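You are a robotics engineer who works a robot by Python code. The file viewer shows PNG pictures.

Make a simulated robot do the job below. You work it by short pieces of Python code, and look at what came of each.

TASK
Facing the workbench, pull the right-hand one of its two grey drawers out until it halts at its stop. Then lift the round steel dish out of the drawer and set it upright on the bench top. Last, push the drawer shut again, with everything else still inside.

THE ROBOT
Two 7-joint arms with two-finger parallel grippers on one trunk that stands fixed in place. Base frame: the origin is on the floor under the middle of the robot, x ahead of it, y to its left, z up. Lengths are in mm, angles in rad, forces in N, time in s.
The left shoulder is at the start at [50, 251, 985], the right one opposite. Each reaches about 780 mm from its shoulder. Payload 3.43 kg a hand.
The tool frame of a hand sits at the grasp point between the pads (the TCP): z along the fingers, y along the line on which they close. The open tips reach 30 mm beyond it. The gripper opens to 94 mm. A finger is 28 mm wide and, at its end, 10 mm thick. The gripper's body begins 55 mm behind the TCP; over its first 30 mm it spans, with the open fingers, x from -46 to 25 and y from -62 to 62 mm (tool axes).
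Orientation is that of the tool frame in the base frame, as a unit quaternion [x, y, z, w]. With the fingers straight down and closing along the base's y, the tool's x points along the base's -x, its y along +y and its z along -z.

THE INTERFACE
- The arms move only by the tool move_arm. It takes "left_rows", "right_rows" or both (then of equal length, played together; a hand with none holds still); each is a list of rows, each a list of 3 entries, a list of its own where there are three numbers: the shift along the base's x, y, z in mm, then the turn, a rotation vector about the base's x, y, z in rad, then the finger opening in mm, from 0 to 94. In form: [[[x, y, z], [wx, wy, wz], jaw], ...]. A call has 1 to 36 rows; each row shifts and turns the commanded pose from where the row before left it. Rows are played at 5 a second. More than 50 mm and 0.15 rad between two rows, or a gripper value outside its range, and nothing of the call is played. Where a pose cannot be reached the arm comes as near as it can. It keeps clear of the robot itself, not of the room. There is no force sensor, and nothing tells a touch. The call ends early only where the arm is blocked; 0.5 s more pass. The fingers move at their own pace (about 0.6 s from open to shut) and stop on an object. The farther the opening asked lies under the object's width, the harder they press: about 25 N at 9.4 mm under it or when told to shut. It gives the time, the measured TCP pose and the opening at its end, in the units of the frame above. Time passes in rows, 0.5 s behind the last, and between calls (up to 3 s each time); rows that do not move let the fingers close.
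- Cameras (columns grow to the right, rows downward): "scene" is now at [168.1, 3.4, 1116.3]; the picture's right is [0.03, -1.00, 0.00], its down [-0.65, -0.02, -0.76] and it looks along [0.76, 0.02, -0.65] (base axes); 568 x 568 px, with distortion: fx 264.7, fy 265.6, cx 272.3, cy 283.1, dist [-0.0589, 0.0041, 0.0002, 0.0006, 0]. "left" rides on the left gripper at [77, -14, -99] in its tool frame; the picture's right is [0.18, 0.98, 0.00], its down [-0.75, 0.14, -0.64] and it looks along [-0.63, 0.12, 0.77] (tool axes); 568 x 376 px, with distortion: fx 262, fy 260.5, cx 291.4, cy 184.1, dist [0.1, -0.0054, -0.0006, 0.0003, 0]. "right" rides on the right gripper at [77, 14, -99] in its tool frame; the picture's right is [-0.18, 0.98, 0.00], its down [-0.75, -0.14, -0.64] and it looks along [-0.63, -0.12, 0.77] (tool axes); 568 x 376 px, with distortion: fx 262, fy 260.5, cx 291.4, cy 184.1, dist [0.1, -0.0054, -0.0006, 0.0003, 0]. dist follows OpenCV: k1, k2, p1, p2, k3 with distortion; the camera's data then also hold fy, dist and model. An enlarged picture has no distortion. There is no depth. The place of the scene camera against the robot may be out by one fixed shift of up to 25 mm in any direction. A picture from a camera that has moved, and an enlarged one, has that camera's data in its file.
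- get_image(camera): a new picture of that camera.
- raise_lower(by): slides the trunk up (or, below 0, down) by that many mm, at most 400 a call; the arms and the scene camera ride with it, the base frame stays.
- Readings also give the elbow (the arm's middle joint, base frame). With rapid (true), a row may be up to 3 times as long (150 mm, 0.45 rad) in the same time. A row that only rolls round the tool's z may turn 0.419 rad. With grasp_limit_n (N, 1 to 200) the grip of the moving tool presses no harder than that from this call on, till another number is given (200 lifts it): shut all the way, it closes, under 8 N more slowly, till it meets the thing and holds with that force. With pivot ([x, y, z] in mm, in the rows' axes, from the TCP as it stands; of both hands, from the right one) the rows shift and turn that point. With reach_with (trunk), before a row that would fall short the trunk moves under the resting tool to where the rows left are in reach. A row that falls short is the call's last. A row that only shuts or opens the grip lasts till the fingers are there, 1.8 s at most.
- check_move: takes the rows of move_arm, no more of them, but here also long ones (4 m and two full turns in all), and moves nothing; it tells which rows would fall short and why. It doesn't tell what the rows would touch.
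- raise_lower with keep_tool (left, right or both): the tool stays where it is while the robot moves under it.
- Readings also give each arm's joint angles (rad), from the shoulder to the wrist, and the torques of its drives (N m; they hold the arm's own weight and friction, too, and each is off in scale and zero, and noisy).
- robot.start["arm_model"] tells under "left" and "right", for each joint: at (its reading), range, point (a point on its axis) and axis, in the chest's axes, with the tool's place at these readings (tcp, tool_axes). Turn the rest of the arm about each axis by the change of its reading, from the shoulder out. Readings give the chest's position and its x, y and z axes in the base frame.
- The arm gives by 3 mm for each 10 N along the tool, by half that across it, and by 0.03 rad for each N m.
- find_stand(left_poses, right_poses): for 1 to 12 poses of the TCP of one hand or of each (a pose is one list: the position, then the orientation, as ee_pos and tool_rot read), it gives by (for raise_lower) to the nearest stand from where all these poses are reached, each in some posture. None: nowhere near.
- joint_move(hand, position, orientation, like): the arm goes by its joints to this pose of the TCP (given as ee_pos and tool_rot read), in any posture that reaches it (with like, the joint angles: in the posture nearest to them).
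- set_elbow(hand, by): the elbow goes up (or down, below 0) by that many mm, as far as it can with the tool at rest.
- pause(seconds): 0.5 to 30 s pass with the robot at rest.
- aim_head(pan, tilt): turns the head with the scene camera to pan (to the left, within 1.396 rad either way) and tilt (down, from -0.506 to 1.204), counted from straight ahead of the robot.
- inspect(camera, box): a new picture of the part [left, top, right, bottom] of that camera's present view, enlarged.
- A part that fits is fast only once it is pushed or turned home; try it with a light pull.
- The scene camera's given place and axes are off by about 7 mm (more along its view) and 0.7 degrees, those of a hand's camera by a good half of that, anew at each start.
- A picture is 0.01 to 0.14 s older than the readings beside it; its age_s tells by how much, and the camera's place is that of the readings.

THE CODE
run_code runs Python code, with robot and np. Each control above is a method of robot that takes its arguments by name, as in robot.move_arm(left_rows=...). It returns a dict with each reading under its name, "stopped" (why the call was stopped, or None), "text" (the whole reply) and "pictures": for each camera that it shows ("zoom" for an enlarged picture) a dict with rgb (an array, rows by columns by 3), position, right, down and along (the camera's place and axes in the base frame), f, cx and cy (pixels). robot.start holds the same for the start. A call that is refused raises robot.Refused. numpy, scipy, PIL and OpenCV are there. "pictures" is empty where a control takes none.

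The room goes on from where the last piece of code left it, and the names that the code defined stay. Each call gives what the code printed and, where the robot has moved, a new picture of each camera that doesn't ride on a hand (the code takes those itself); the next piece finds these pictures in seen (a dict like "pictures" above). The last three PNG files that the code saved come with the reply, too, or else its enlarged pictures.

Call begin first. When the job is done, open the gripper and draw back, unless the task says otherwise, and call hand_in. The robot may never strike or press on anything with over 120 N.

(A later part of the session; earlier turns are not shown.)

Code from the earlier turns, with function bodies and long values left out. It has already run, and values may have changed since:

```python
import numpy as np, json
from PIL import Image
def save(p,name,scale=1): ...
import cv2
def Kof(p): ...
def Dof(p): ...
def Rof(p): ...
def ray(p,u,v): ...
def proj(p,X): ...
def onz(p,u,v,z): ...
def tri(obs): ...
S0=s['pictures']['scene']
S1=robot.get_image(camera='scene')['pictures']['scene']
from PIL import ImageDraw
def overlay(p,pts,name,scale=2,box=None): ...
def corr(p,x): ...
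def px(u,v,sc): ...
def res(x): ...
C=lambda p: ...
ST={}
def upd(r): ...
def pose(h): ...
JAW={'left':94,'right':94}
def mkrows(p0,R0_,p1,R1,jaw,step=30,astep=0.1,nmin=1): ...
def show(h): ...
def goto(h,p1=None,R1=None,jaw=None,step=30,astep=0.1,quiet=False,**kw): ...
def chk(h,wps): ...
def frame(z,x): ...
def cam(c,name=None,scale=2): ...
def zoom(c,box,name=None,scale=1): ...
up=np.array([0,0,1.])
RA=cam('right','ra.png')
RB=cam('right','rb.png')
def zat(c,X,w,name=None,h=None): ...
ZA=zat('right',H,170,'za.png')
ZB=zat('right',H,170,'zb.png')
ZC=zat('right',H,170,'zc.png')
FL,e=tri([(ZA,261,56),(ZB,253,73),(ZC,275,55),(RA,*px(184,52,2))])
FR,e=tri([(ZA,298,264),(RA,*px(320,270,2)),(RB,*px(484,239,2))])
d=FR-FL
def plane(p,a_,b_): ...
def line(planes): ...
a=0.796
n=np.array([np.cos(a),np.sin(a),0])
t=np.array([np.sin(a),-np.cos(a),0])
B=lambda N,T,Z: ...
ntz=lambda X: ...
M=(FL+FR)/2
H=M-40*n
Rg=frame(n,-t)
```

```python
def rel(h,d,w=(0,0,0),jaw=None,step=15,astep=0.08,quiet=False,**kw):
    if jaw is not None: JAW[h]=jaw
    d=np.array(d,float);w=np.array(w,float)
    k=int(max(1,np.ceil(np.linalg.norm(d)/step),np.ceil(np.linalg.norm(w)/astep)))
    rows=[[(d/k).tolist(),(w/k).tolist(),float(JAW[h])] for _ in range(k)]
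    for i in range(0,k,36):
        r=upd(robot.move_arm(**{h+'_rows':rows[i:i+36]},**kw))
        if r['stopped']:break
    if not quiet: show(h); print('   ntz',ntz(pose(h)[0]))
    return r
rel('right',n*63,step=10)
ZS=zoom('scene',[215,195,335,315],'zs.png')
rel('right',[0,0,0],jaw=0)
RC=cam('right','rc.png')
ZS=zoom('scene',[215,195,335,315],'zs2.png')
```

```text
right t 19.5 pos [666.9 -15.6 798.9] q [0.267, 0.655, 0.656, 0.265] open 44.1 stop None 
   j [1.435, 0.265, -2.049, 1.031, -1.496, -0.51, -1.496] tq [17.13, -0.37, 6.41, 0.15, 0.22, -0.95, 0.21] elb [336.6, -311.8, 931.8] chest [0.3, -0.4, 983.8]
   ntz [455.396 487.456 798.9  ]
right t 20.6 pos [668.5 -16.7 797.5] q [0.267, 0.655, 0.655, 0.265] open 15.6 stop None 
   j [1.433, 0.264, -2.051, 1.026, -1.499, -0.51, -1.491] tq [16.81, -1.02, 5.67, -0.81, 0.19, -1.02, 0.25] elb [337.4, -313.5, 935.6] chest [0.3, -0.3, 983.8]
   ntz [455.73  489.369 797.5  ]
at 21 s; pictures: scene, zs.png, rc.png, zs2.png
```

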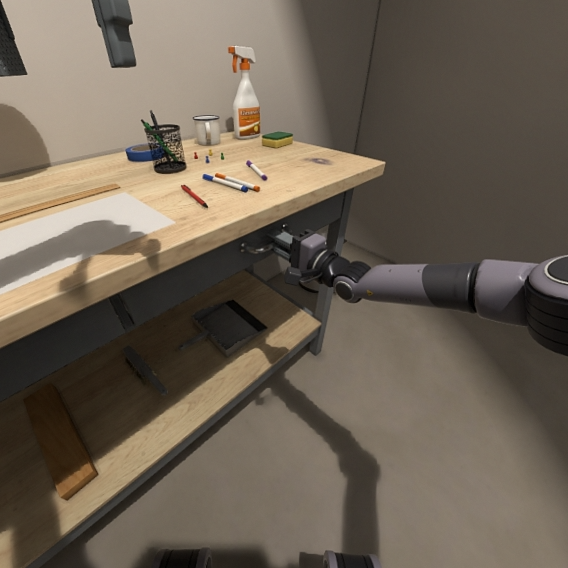

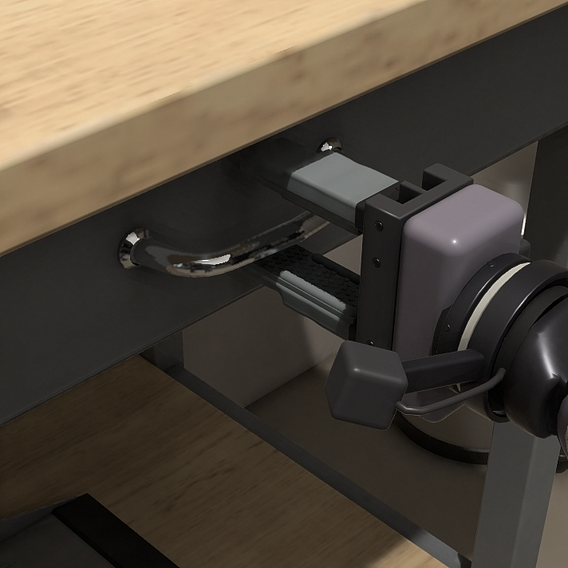

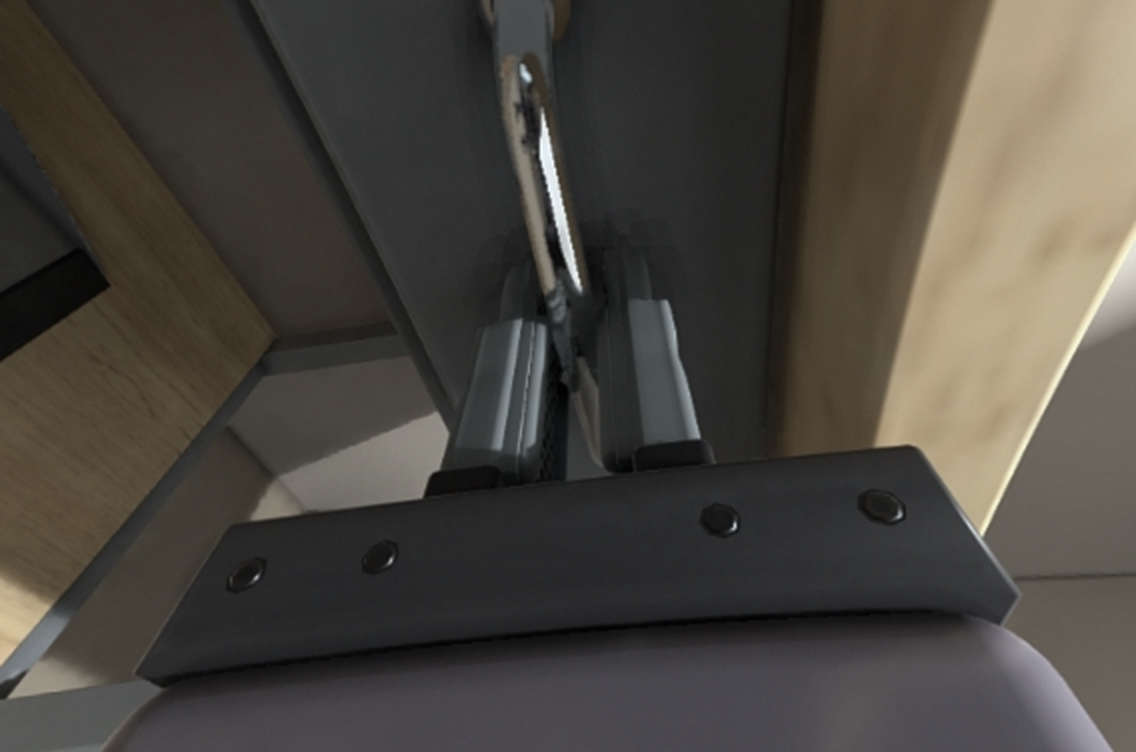

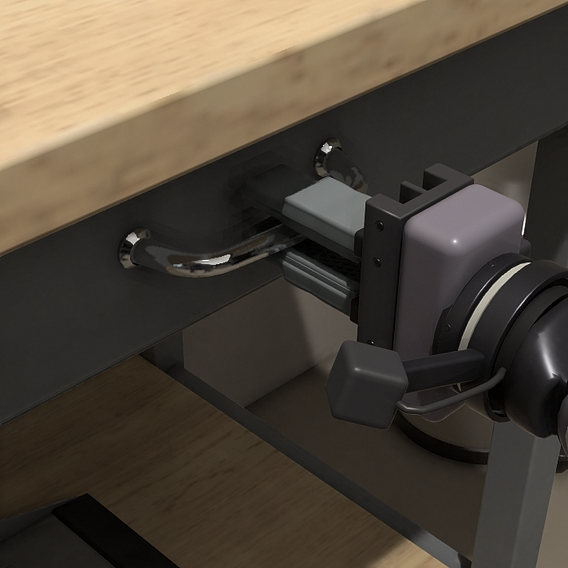

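```python
G0=ntz(pose('right')[0])
rel('right',-n*30,step=5)
rel('right',-n*70,step=8)
RD=cam('right','rd.png')
```

```text
right t 22.1 pos [650.3 -33.5 797.8] q [0.268, 0.655, 0.655, 0.265] open 15.6 stop None 
   j [1.447, 0.354, -2.051, 1.168, -1.435, -0.525, -1.597] tq [16.05, 1.64, 4.8, -0.69, 0.18, -0.94, 0.3] elb [332.1, -335.8, 941.8] chest [-0.0, 1.7, 985.8]
   ntz [430.993 488.116 797.8  ]
right t 24.3 pos [599.8 -85.2 797.7] q [0.266, 0.656, 0.655, 0.264] open 15.6 stop None 
   j [1.492, 0.593, -2.087, 1.489, -1.377, -0.572, -1.752] tq [13.45, 3.35, 4.98, -2.54, 0.56, -1.14, 0.25] elb [302.9, -406.3, 951.3] chest [-0.5, 0.2, 982.4]
   ntz [358.722 488.199 797.7  ]
at 24 s; pictures: scene, rd.png
```

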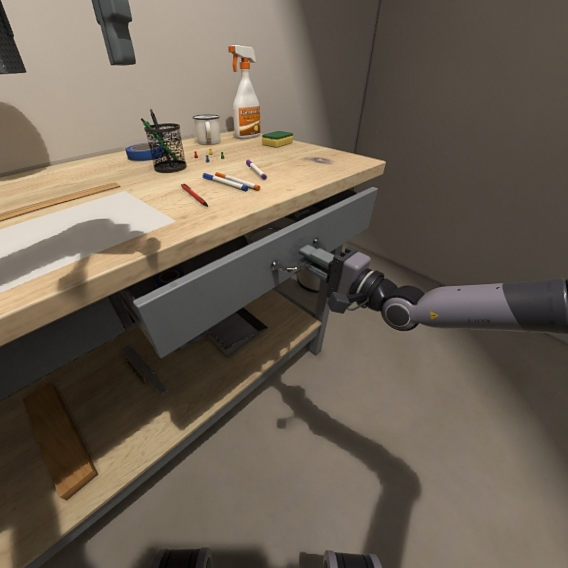

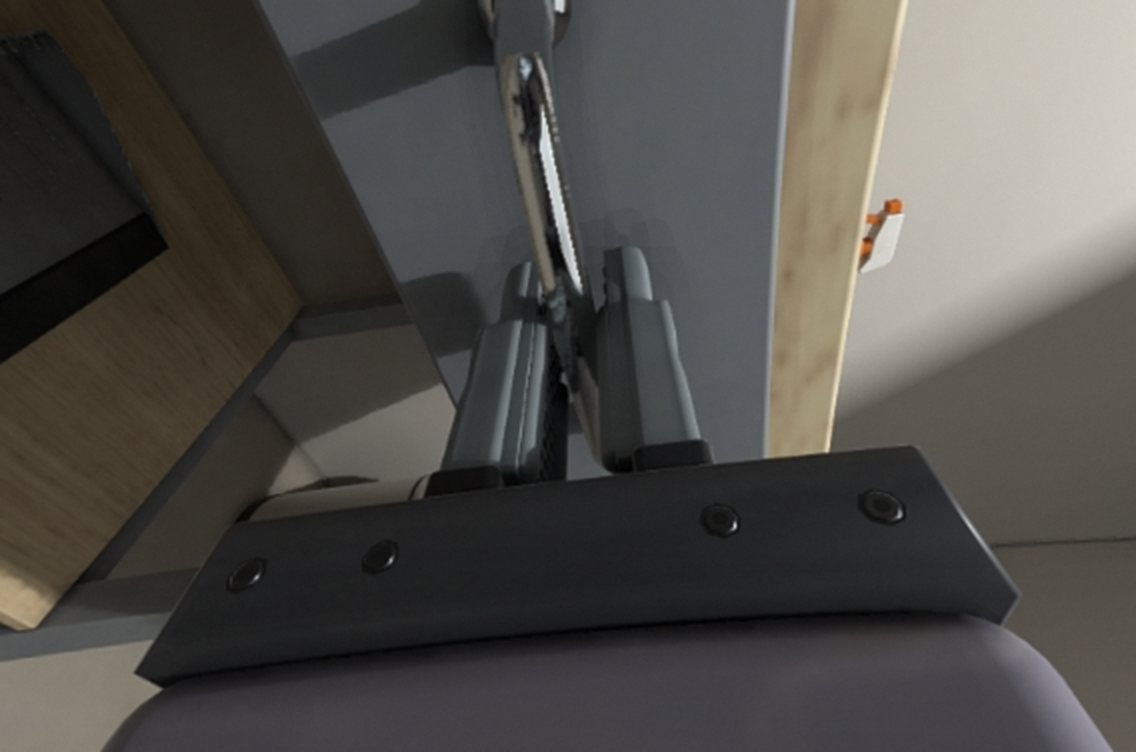

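```python
cmd=100
def slip(p,ref=None):
    ref=ref or RD
    g=lambda q: cv2.cvtColor(np.asarray(q['rgb']).astype(np.uint8),cv2.COLOR_RGB2GRAY).astype(np.float32)
    T=g(ref)[20:60,245:280]; m=cv2.matchTemplate(g(p)[0:110,225:300],T,cv2.TM_CCOEFF_NORMED)
    _,mx,_,loc=cv2.minMaxLoc(m); return loc[0]-20,loc[1]-20,round(mx,2)
for i in range(8):
    r=rel('right',-n*20,step=7,quiet=True);cmd+=20
    q=ntz(pose('right')[0]);sl=slip(cam('right'))
    lag=cmd-(G0[0]-q[0])
    print(cmd,q,round(lag,1),sl,ST['right_opening'],ST['right_joint torques'],r['stopped'])
    if lag>8 or r['stopped'] or abs(sl[1])>6: break
RE=cam('right','re.png')
```

```text
120 [340.265 488.215 798.6  ] 4.5 (0, 0, 0.99) 15.6 [13.7, 4.18, 4.96, -1.72, 0.7, -0.92, 0.19] None
140 [319.907 487.434 798.7  ] 4.2 (0, 0, 0.96) 15.6 [12.53, 2.97, 5.0, -1.0, 0.49, -0.72, 0.21] None
160 [296.431 487.326 797.8  ] 0.7 (0, -1, 0.92) 15.6 [12.82, 2.6, 5.41, -0.97, 0.45, -1.03, 0.18] None
180 [278.131 485.93  797.6  ] 2.4 (0, -1, 0.89) 15.6 [12.11, 2.43, 5.71, -1.59, 0.33, -1.26, 0.24] None
200 [260.299 487.014 798.3  ] 4.6 (0, -1, 0.85) 15.6 [11.82, 2.87, 5.27, -1.27, 0.53, -1.01, 0.18] None
220 [239.87  486.302 798.2  ] 4.1 (0, -2, 0.83) 15.6 [11.59, 3.49, 5.95, -0.69, 0.66, -0.78, 0.17] None
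240 [219.282 487.286 798.   ] 3.6 (-1, -5, 0.78) 15.6 [9.42, 4.54, 5.19, -2.2, 0.68, -1.0, 0.17] None
260 [199.914 486.515 799.1  ] 4.2 (-1, -6, 0.73) 15.6 [10.4, 4.26, 5.28, -1.64, 0.86, -0.99, 0.15] None
at 32 s; pictures: scene, re.png
```

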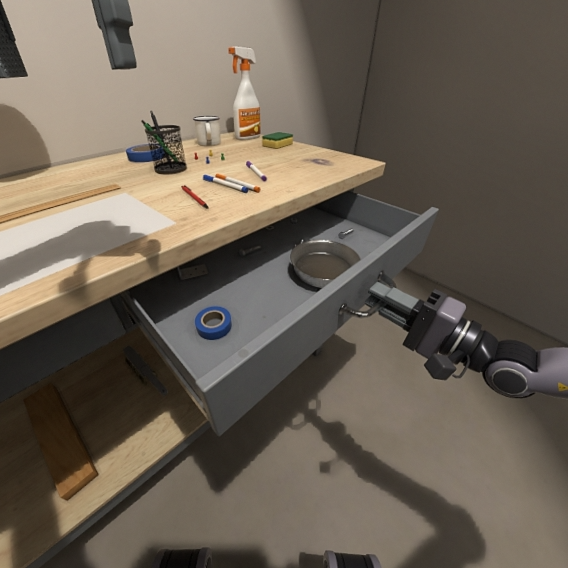

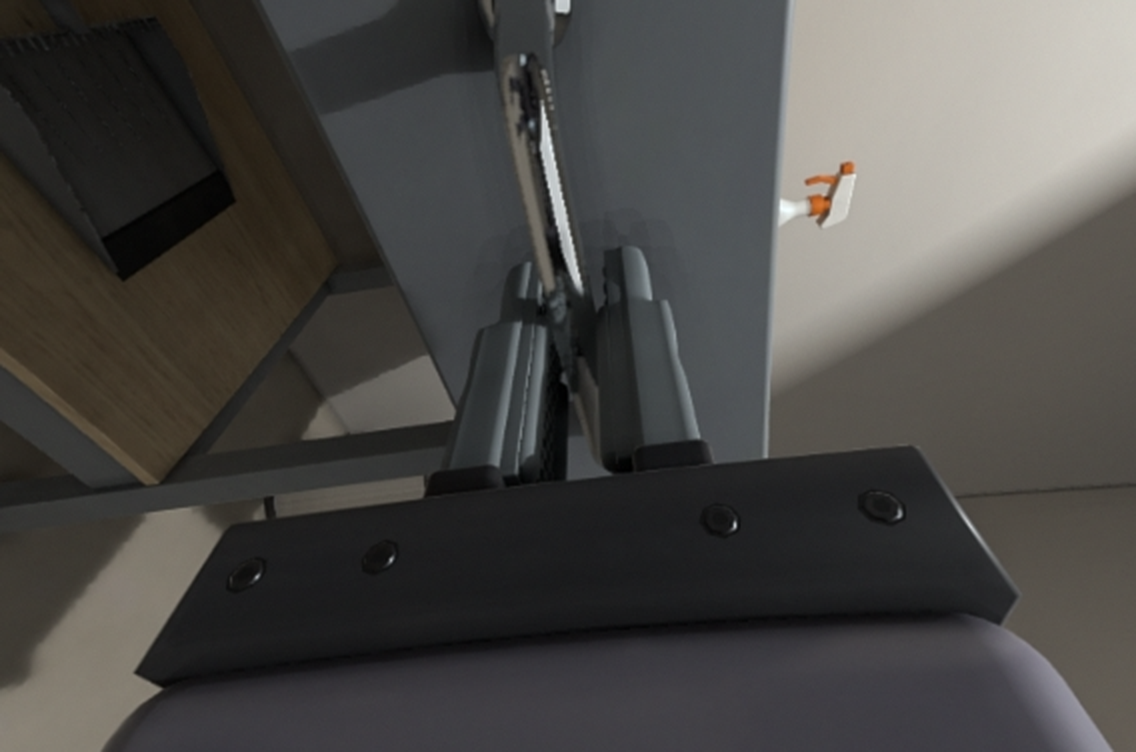

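```python
prev=RE
for i in range(12):
    r=rel('right',-n*12,step=6,quiet=True);cmd+=12
    q=ntz(pose('right')[0]);pc=cam('right');sl=slip(pc,prev);prev=pc
    lag=cmd-(G0[0]-q[0])
    print(cmd,q,round(lag,1),sl,ST['right_opening'],ST['right_joint torques'],r['stopped'])
    if lag>8.5 or r['stopped'] or abs(sl[1])>3: break
RF=cam('right','rf.png')
```

```text
272 [187.684 486.173 798.1  ] 4.0 (0, 0, 0.98) 15.6 [9.16, 4.37, 4.48, -1.39, 0.88, -0.66, 0.13] None
284 [177.069 486.909 798.6  ] 5.3 (0, 0, 0.99) 15.6 [8.52, 4.09, 4.81, -2.01, 1.04, -0.68, 0.12] None
296 [162.857 486.829 799.3  ] 3.1 (0, 0, 0.98) 15.6 [7.81, 4.9, 4.5, -2.8, 0.97, -0.35, 0.22] None
308 [151.692 486.004 798.5  ] 4.0 (0, 0, 0.98) 15.6 [7.76, 4.34, 4.88, -1.54, 0.97, -0.71, 0.22] None
320 [140.521 485.885 798.   ] 4.8 (0, 0, 0.98) 15.6 [8.39, 4.03, 5.93, -1.75, 1.02, -1.12, 0.1] None
332 [126.235 486.017 797.9  ] 2.5 (0, -1, 0.97) 15.6 [8.38, 4.15, 5.57, -2.2, 1.31, -0.74, 0.2] None
344 [116.48 485.63 797.9 ] 4.8 (0, 0, 0.99) 15.6 [6.88, 3.24, 5.96, -2.36, 1.19, -0.92, 0.15] None
356 [103.185 485.772 798.3  ] 3.5 (0, 0, 0.99) 15.6 [6.86, 4.45, 6.0, -1.68, 1.06, -0.72, 0.18] None
368 [ 91.233 485.858 798.4  ] 3.5 (0, 0, 0.99) 15.6 [6.04, 4.78, 5.76, -3.42, 1.58, -0.38, 0.12] None
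380 [ 80.212 484.892 798.3  ] 4.5 (0, 0, 0.99) 15.5 [6.63, 5.53, 6.51, -3.05, 1.59, -0.61, 0.26] None
392 [ 67.553 484.97  798.   ] 3.8 (0, 0, 0.99) 15.5 [5.73, 4.62, 6.03, -3.96, 1.66, -0.16, 0.28] None
404 [ 55.673 484.986 797.7  ] 3.9 (0, 0, 0.99) 15.5 [5.94, 4.89, 6.59, -2.95, 1.78, -0.37, 0.2] None
at 41 s; pictures: scene, rf.png
```

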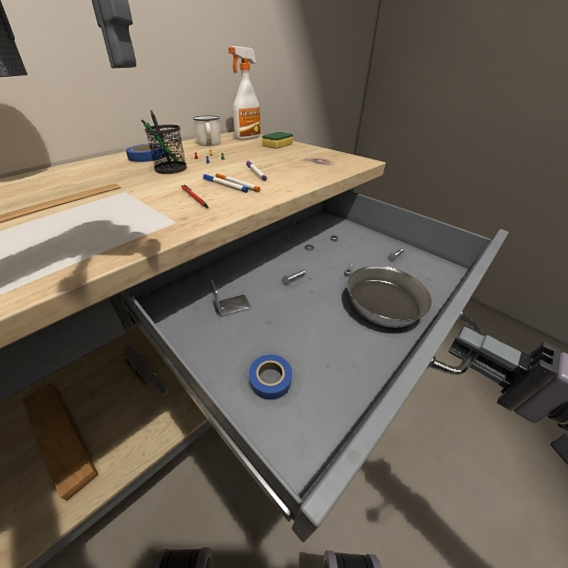

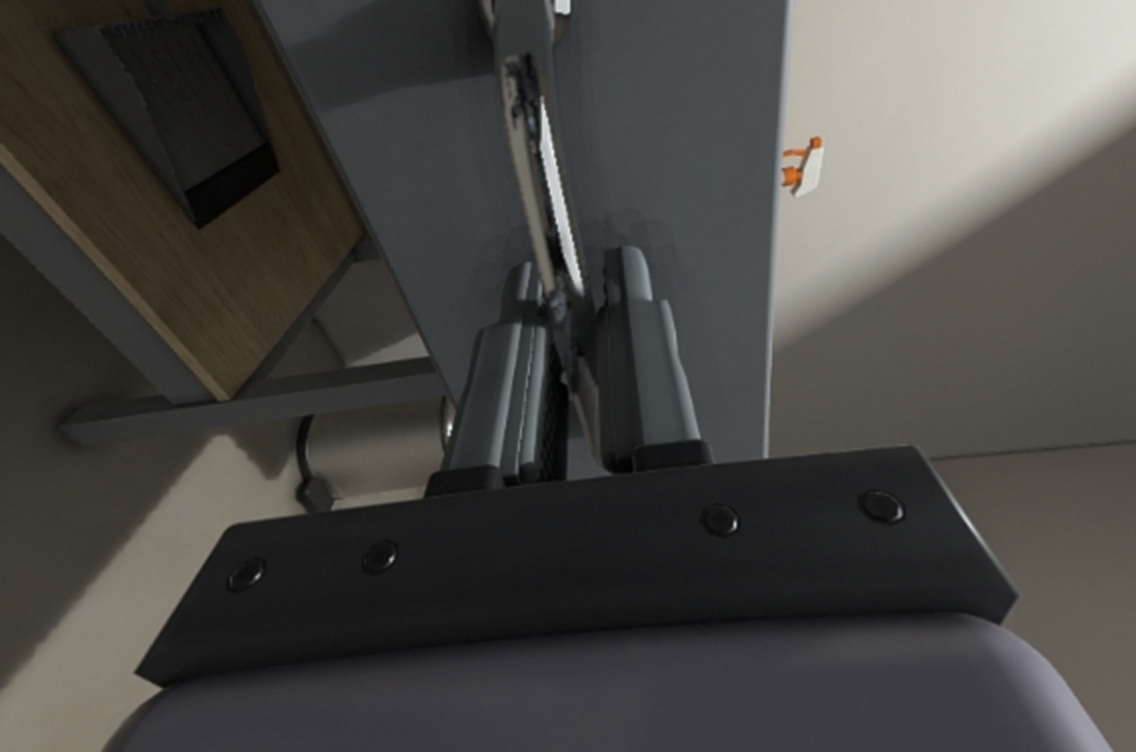

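```python
upd(robot.aim_head(pan=-0.2,tilt=1.2))
S2=cam('scene','s2.png')
show('right')
chk('right',[(pose('right')[0]-n*k,Rg) for k in (25,50,75,100)])
```

```text
right t 42.3 pos [ 385.4 -299.6  797.7] q [0.264, 0.656, 0.657, 0.263] open 15.5 stop None 
   j [1.454, 1.609, -2.182, 2.068, -2.332, -0.66, -1.276] tq [6.27, 4.63, 6.45, -2.27, 1.68, -0.37, 0.18] elb [53.3, -546.7, 974.3] chest [-0.1, 0.3, 985.0]
every row is in reach
at 42 s; pictures: scene, s2.png
```

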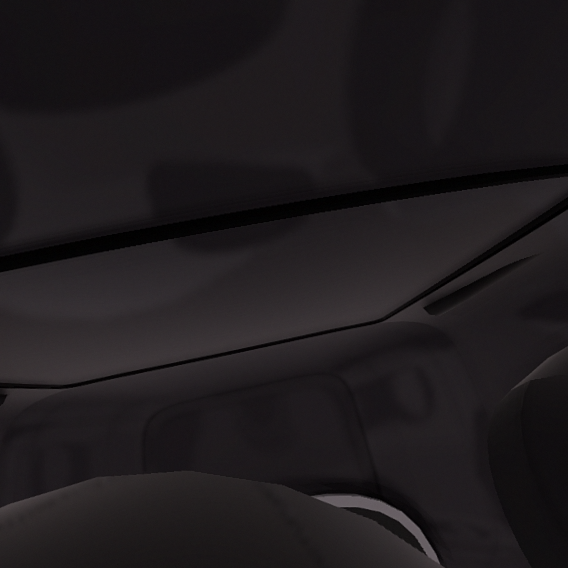

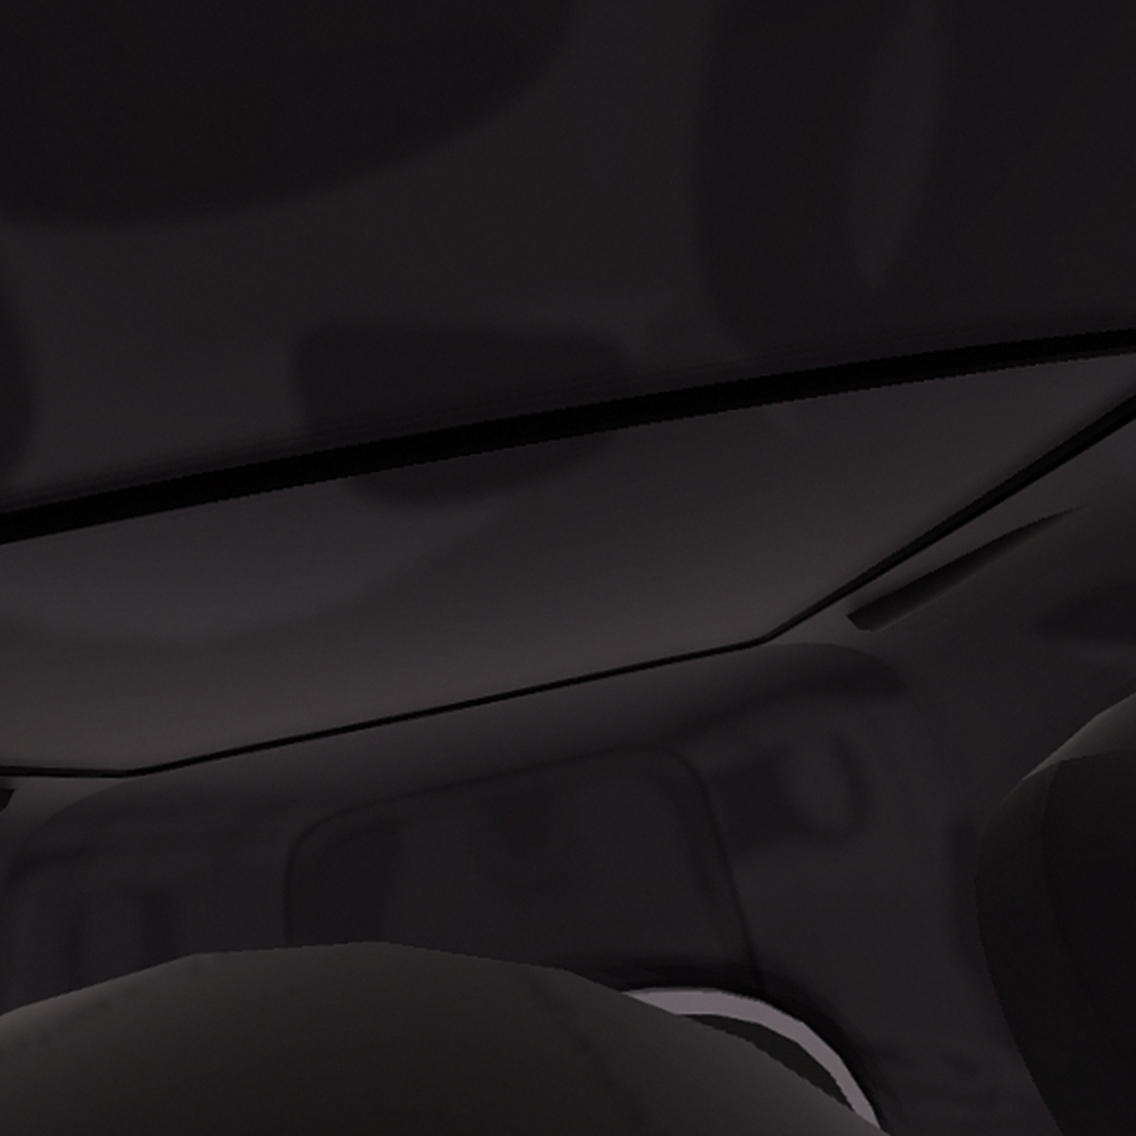

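```python
upd(robot.aim_head(pan=-0.1,tilt=0.85))
S2=cam('scene','s2.png')
print(S2['position'])
Sx=seen['scene']
```

```text
[ 157.7   -9.  1102.2]
at 44 s; pictures: scene, s2.png
```

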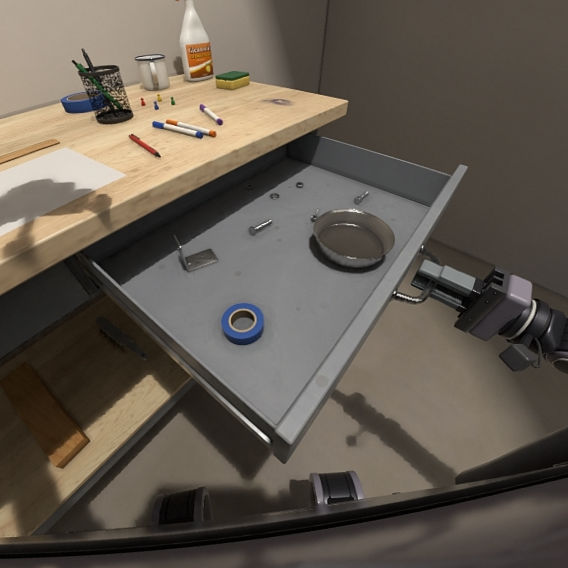

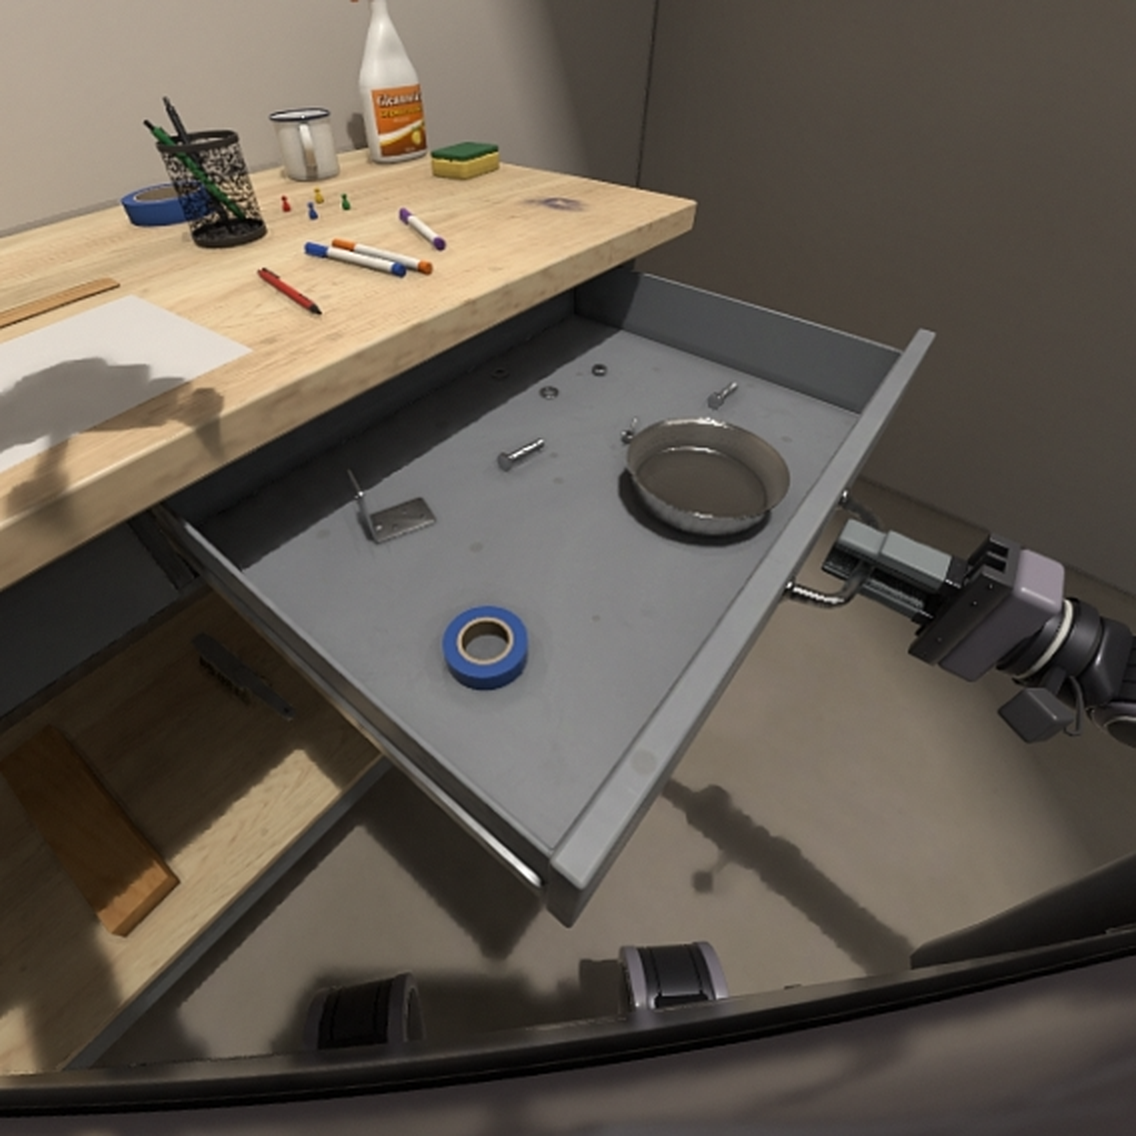

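```python
print(onz(C(S2),583/2,888/2,858),onz(S2,583/2,888/2,868))
prev=cam('right')
for i in range(5):
    r=rel('right',-n*8,step=4,quiet=True);cmd+=8
    q=ntz(pose('right')[0]);pc=cam('right');sl=slip(pc,prev);prev=pc
    lag=cmd-(G0[0]-q[0])
    print(cmd,q,round(lag,1),sl,ST['right_opening'],ST['right_joint torques'],r['stopped'])
    if lag>9 or r['stopped'] or abs(sl[1])>3: break
RF=cam('right','rf.png')
```

```text
[192.001 -32.876 858.   ] [195.479 -27.937 868.   ]
412 [ 46.549 485.101 797.6  ] 2.8 (0, 0, 0.99) 15.5 [5.61, 4.68, 6.03, -2.6, 1.75, -0.43, 0.29] None
420 [ 40.47  484.895 798.5  ] 4.7 (0, 0, 0.99) 15.6 [4.11, 4.2, 5.17, -2.44, 1.47, -0.18, 0.1] None
428 [ 35.775 487.533 798.5  ] 8.0 (0, -8, 0.95) 11.1 [2.61, 5.76, 4.53, -2.62, 1.21, -0.63, 0.15] None
at 46 s; pictures: scene, rf.png
```

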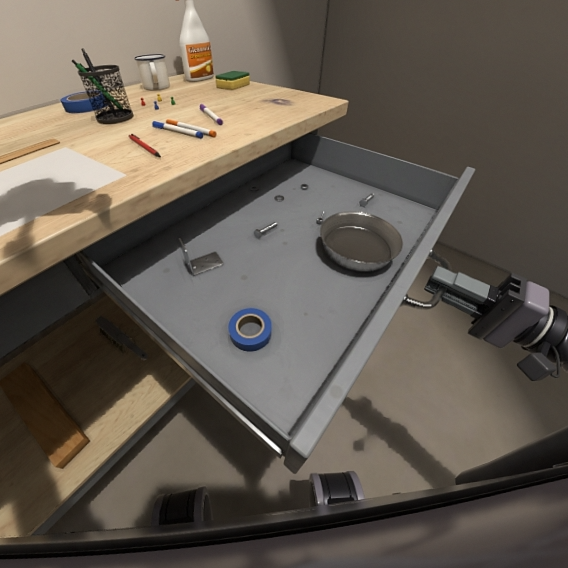

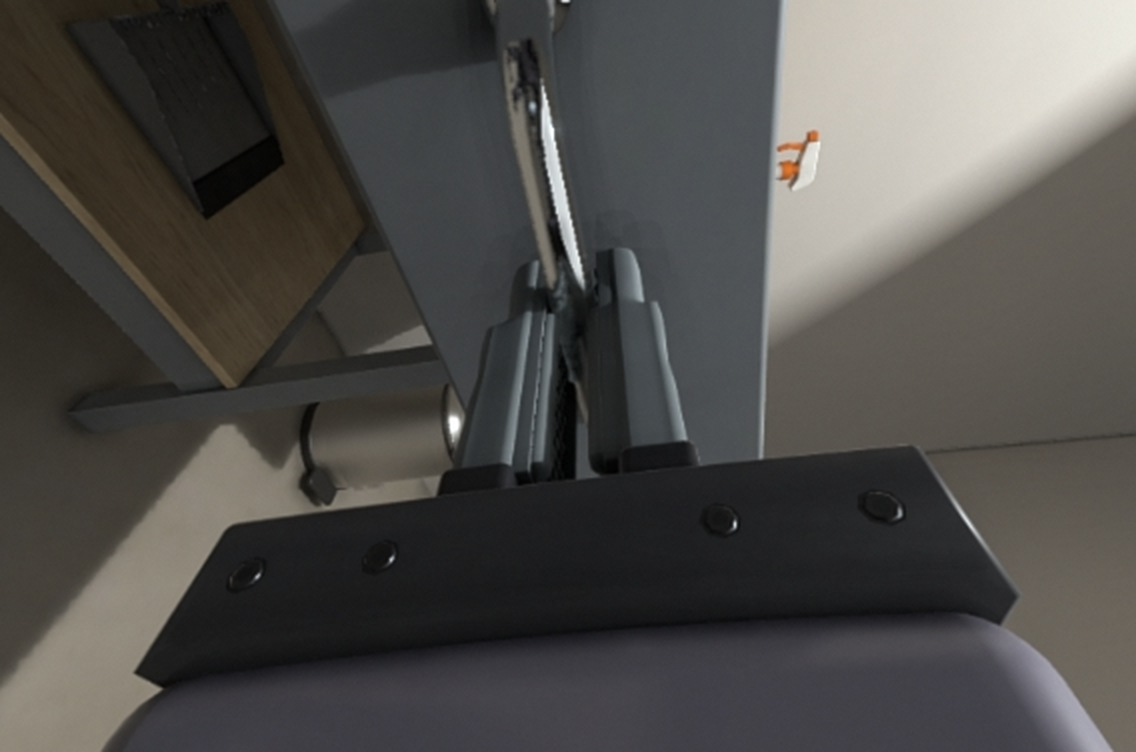

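```python
A_=zoom('scene',[220,300,340,480],'a.png')
r=rel('right',-n*6,step=3);cmd+=6
print(cmd-(G0[0]-ntz(pose('right')[0])[0]),slip(cam('right'),RF))
B_=zoom('scene',[220,300,340,480],'b.png')
g=lambda q: cv2.cvtColor(np.asarray(q['rgb']).astype(np.uint8),cv2.COLOR_RGB2GRAY).astype(np.float32)
print(cv2.phaseCorrelate(g(A_),g(B_)),A_['f'],A_['position'],B_['position'])
```

```text
right t 46.6 pos [ 371.3 -315.6  799. ] q [0.265, 0.655, 0.656, 0.265] open 11.0 stop None 
   j [1.426, 1.682, -2.164, 2.066, -2.426, -0.7, -1.203] tq [2.72, 10.06, 4.79, -2.46, 1.03, -1.43, 0.32] elb [34.5, -549.9, 977.3] chest [0.7, 0.1, 985.7]
   ntz [ 34.234 486.102 799.   ]
12.504591913077775 (0, -1, 0.99)
((0.3532843995595272, 0.5556727919191076), 0.821050751356431) 804.8 [ 158.3   -8.7 1102.1] [ 159.3   -8.5 1101.8]
at 47 s; pictures: scene, a.png, b.png
```

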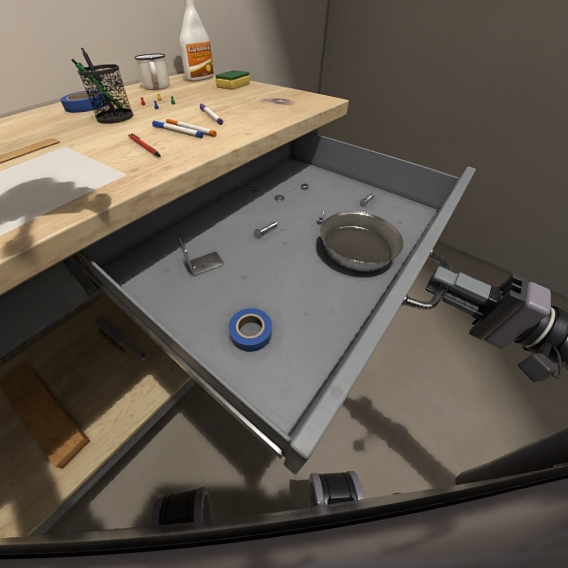

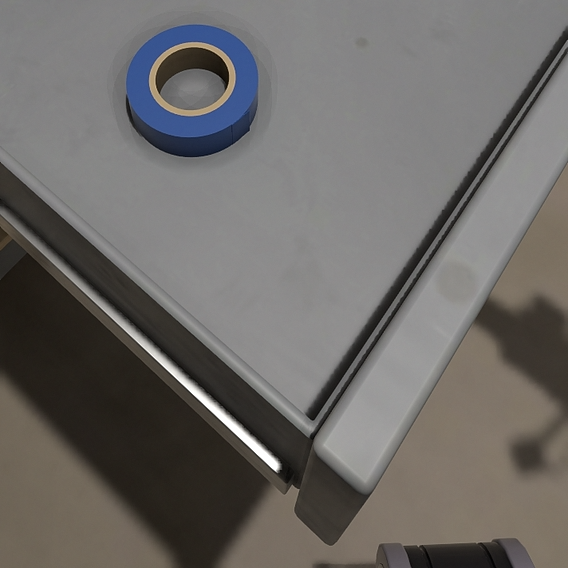

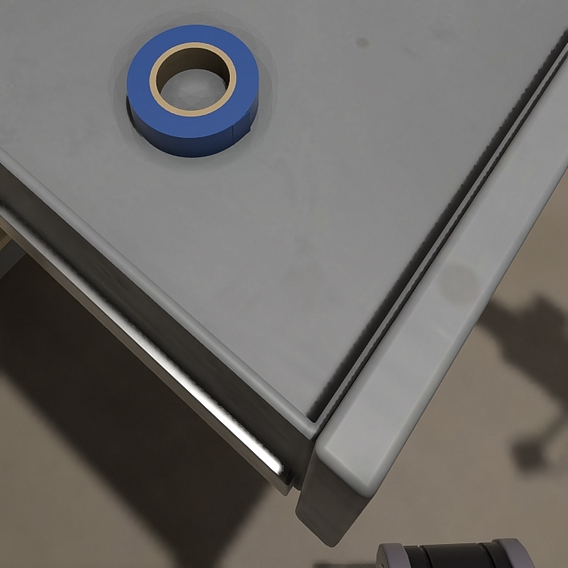

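```python
rel('right',n*10,step=5)
rel('right',[0,0,0],jaw=44)
GOUT=ntz(pose('right')[0])
rel('right',-n*50,step=12)
S3=cam('scene')
def ortho(p,z,N,T,sc=1.0):
    ns=np.arange(N[1],N[0],-1/sc);ts=np.arange(T[0],T[1],1/sc)
    TT,NN=np.meshgrid(ts,ns);X=NN[...,None]*n+TT[...,None]*t+z*up
    Xc=(X.reshape(-1,3)-p['position'])@Rof(p)
    x=Xc[:,0]/Xc[:,2];y=Xc[:,1]/Xc[:,2];r2=x*x+y*y;k1,k2,p1,p2,k3=Dof(p)
    f=1+k1*r2+k2*r2**2;xd=x*f+2*p1*x*y+p2*(r2+2*x*x);yd=y*f+p1*(r2+2*y*y)+2*p2*x*y
    K=Kof(p);u=K[0,0]*xd+K[0,2];v=K[1,1]*yd+K[1,2];bad=(Xc[:,2]<=1)|(r2>4);u[bad]=-10
    im=cv2.remap(np.asarray(p['rgb']).astype(np.uint8),u.reshape(TT.shape).astype(np.float32),v.reshape(TT.shape).astype(np.float32),cv2.INTER_CUBIC)
    return im
def grid(im,N,T,sc,name,st=100):
    im=Image.fromarray(im);d=ImageDraw.Draw(im)
    for k in range(int(np.ceil(T[0]/st))*st,T[1],st):
        x=(k-T[0])*sc;d.line([x,0,x,im.height],fill=(0,160,255));d.text((x+2,2),str(k),fill=(255,0,0))
    for k in range(int(np.ceil(N[0]/st))*st,N[1],st):
        y=(N[1]-k)*sc;d.line([0,y,im.width,y],fill=(0,160,255));d.text((2,y+2),str(k),fill=(255,0,0))
    im.save(name)
N_,T_=(400,1150),(-500,1000)
grid(ortho(C(S1),901,N_,T_,0.9),N_,T_,0.9,'o1.png')
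grid(ortho(C(S0),901,N_,T_,0.9),N_,T_,0.9,'o0.png')
N_,T_=(0,600),(100,900)
grid(ortho(C(S3),750,N_,T_,1.2),N_,T_,1.2,'o3.png')
print(ntz(np.array([50,251,985.])),ntz(np.array([50,-251,985.])))
```

```text
right t 47.3 pos [ 371.3 -315.6  799.1] q [0.265, 0.656, 0.656, 0.263] open 11.1 stop None 
   j [1.422, 1.676, -2.161, 2.063, -2.424, -0.698, -1.203] tq [3.23, 2.5, 5.75, -1.6, 1.13, -0.02, 0.21] elb [35.6, -550.0, 976.4] chest [-0.5, -0.1, 985.7]
   ntz [ 34.234 486.102 799.1  ]
right t 48.1 pos [ 373.3 -320.4  797.3] q [0.266, 0.654, 0.655, 0.267] open 44.3 stop None 
   j [1.422, 1.676, -2.159, 2.056, -2.419, -0.702, -1.206] tq [3.51, -0.22, 5.06, 2.68, 0.44, -0.89, 0.2] elb [35.6, -550.0, 976.4] chest [0.0, -0.4, 985.5]
   ntz [ 32.204 490.889 797.3  ]
right t 49.6 pos [ 339.3 -353.9  797.8] q [0.267, 0.655, 0.655, 0.266] open 44.3 stop None 
   j [1.34, 1.799, -2.122, 2.026, -2.566, -0.82, -1.096] tq [2.8, 1.01, 5.11, 2.17, 0.59, -0.88, 0.2] elb [-1.5, -545.1, 991.3] chest [-0.6, 0.2, 989.3]
   ntz [-15.52  490.029 797.8  ]
[ 214.334 -139.864  985.   ] [-144.377  211.32   985.   ]
at 50 s; pictures: scene, o1.png, o0.png, o3.png
```

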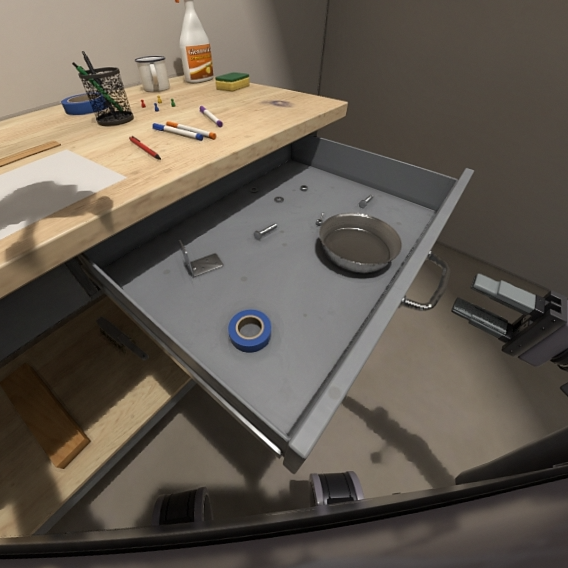

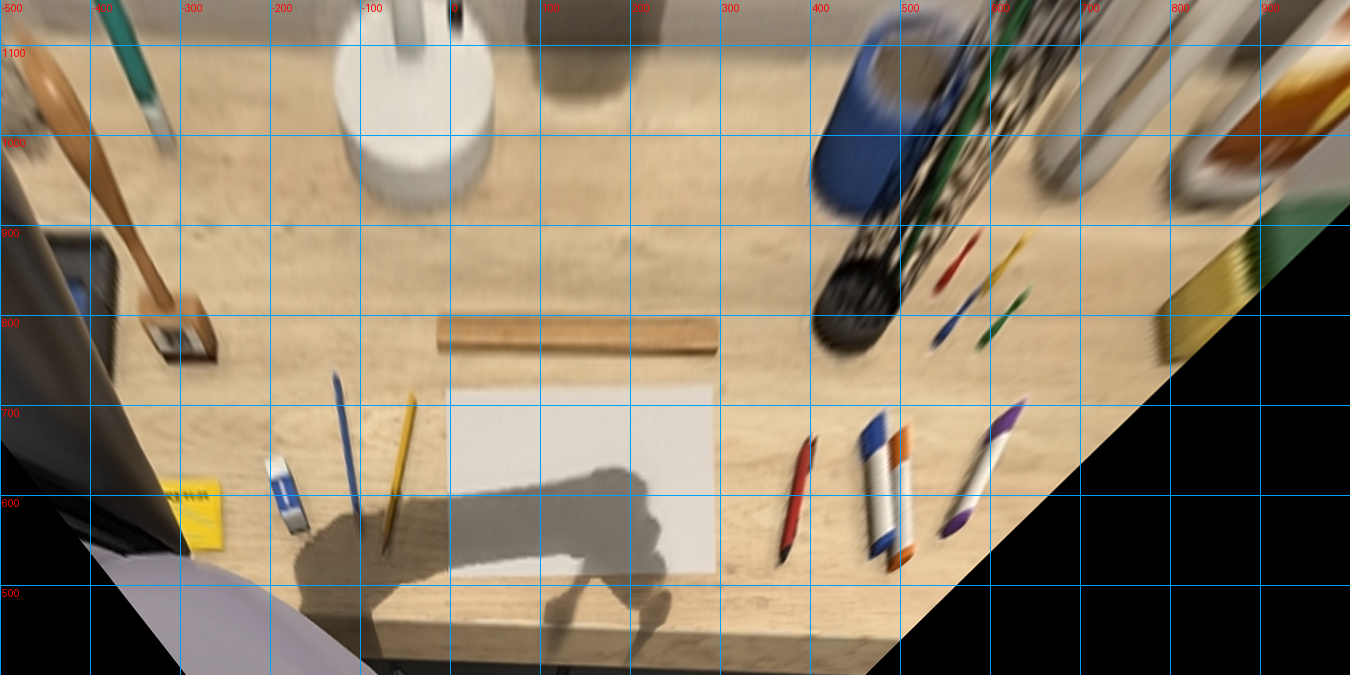

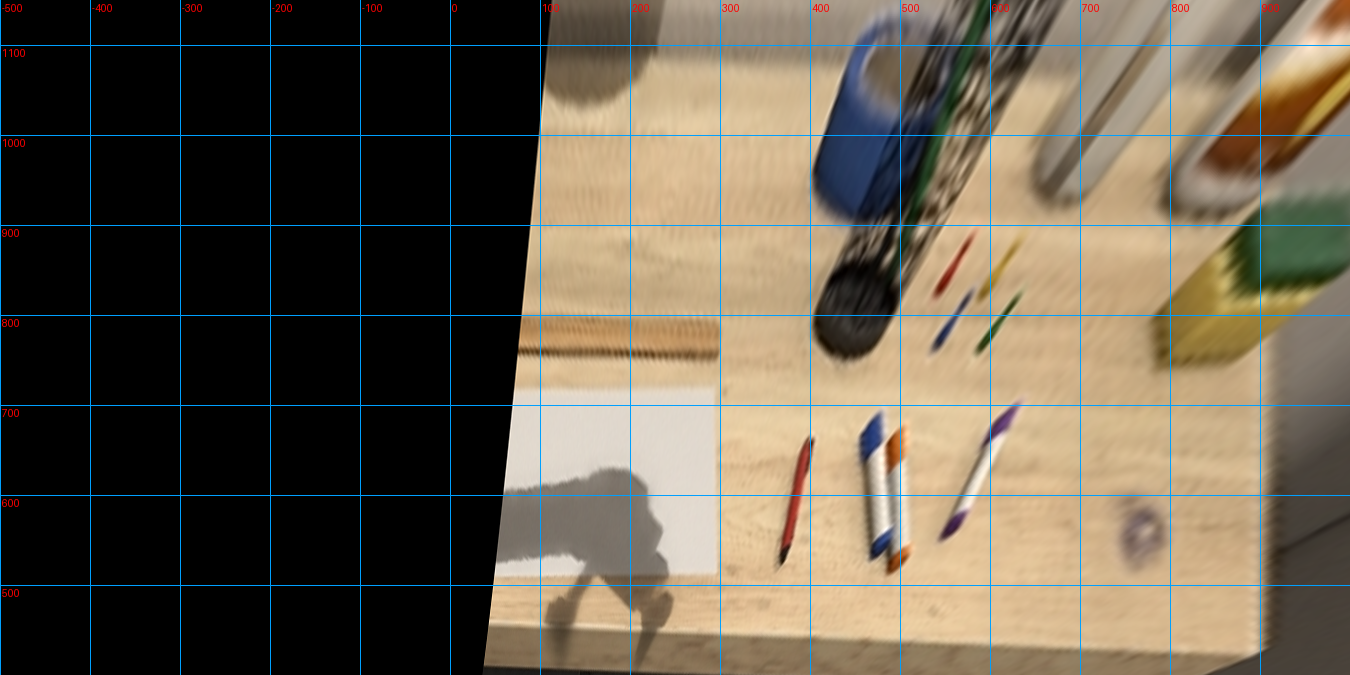

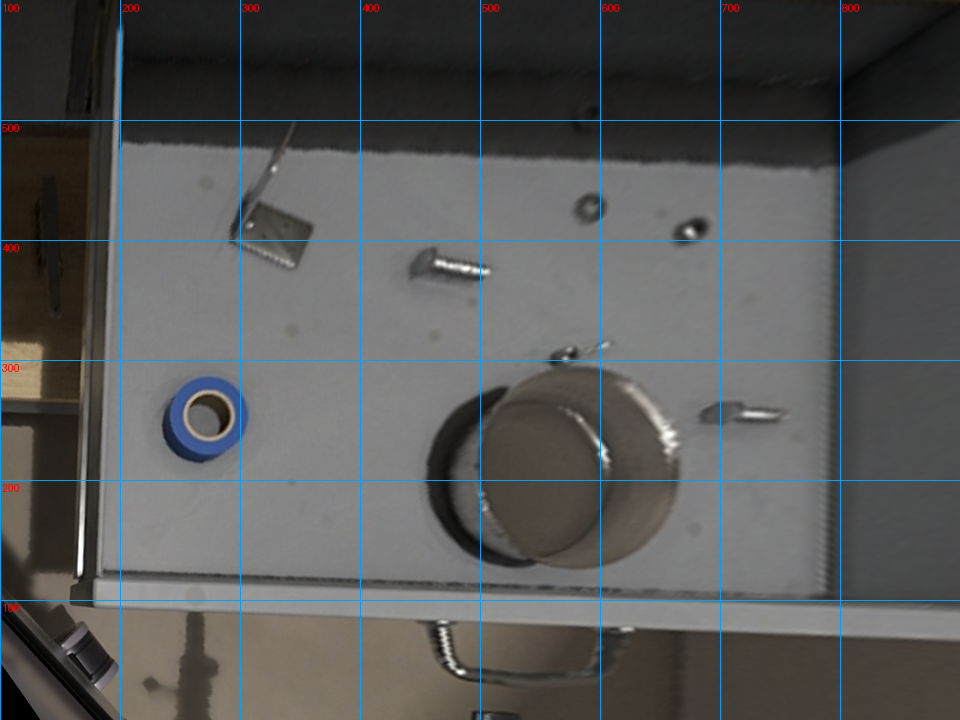

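```python
ZD=zoom('scene',[300,185,420,305],'zd.png',2)
def Rrim(phi,tilt,sg):
    # phi: base angle from the grasp point to the dish's centre
    u=np.array([np.cos(phi),np.sin(phi),0]);v=np.cross(up,u)
    return frame(u*np.sin(tilt)-up*np.cos(tilt),sg*v)
for sg in(1,-1):
    print('sg',sg)
    R1=Rrim(a-np.pi/2,0.35,sg);R2=Rrim(a,0.35,sg)
    Rm=Rrim(a-np.pi/2+(0.8 if sg>0 else -0.8),0.2,sg)
    chk('left',[(B(300,300,1050),Rm),(B(200,430,950),R1),(B(200,470,780),R1),(B(200,450,1020),R1),(B(500,250,1020),Rrim(a-0.9,.35,sg)),(B(780,-150,1000),R2),(B(780,-150,935),R2)])
    print(robot.find_stand(left_poses=[list(B(200,470,780))+list(R1.as_quat())])['text'] if False else '')
```

```text
sg 1
left hand would fall short: row 1, 2, 3, 4, 5, 6, 7 (row 1: joint 6, 7 at its end (1 is at the shoulder); short by 55.0 mm and 0.454 rad; another posture of the arm reaches the last pose; with reach_with the robot looks for a place from which the rows are in reach)

sg -1
left hand would fall short: row 2, 3, 4 (row 2: the arm would meet the robot's body; short by 19.0 mm and 0.087 rad; another posture of the arm reaches the last pose; with reach_with the robot looks for a place from which the rows are in reach)
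at 50 s; pictures: scene, zd.png
```

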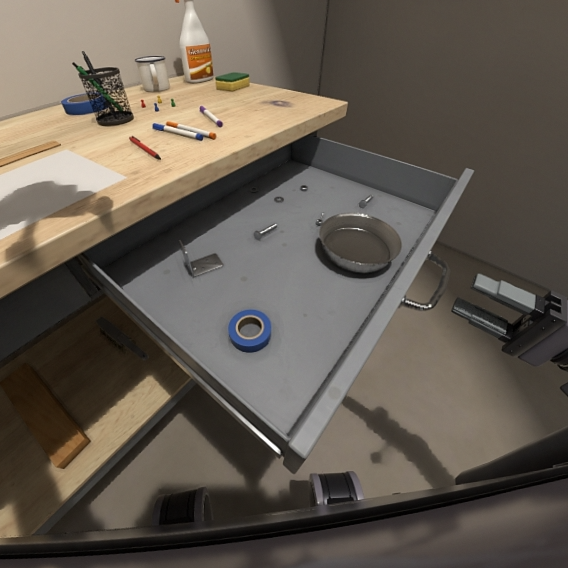

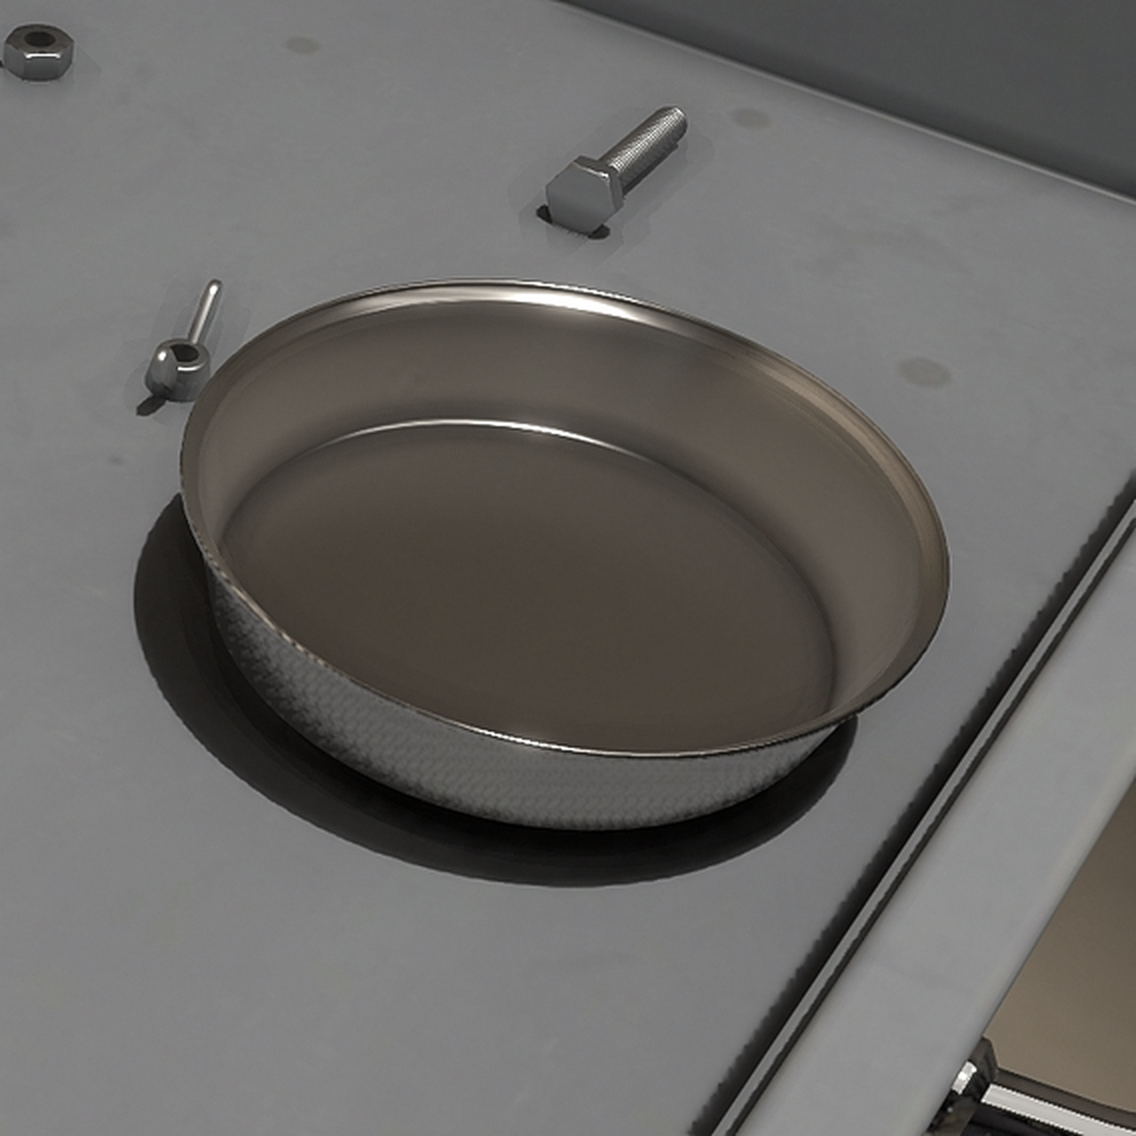

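```python
def Rdown(yaw,tilt=0):
    u=np.array([np.cos(yaw),np.sin(yaw),0])
    return frame(u*np.sin(tilt)-up*np.cos(tilt),-u)
D0=B(200,540,770);print(D0)
W1=(np.array([450,-60,1040.]),Rdown(-0.8,0.1))
W2=(np.array([480,-130,930.]),Rdown(-0.8,0.1))
chk('left',[W1,W2])
```

```text
[ 525.778 -234.855  770.   ]
left hand would fall short: row 2 (row 2: the arm would meet the robot's body; short by 54.0 mm and 0.0 rad; no clear posture reaches the last pose from here; it does with the tool turned by [0.0, -0.262, 0.017] rad about the base axes; with reach_with the robot looks for a place from which the rows are in reach)
at 50 s; pictures: scene
```

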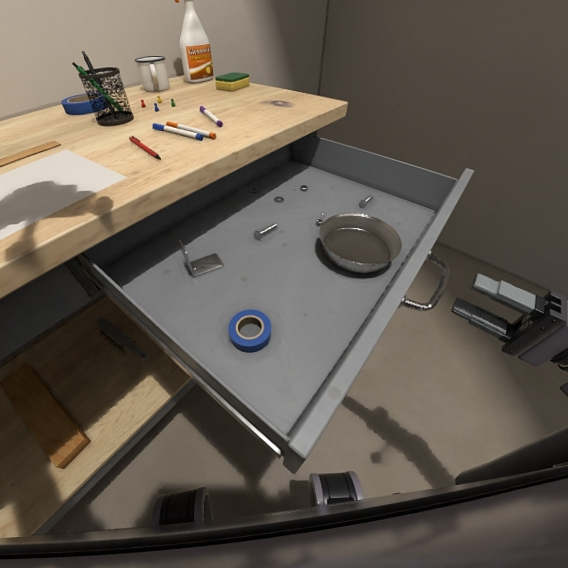

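```python
goto('left',*W1)
LA=cam('left','la.png')
LZ1=zat('left',D0,190,'lz1.png',130)
```

```text
left t 51.9 pos [ 444.6  -59.5 1041. ] q [0.389, 0.92, -0.02, 0.048] open 94.2 stop None 
   j [2.203, -0.122, -1.696, 0.941, -0.972, 1.679, -2.855] tq [12.51, 3.18, 3.54, -3.39, -0.14, 0.01, 0.01] elb [289.7, 195.7, 1161.9] chest [-0.6, 0.1, 989.4]
at 52 s; pictures: scene, la.png, lz1.png
```

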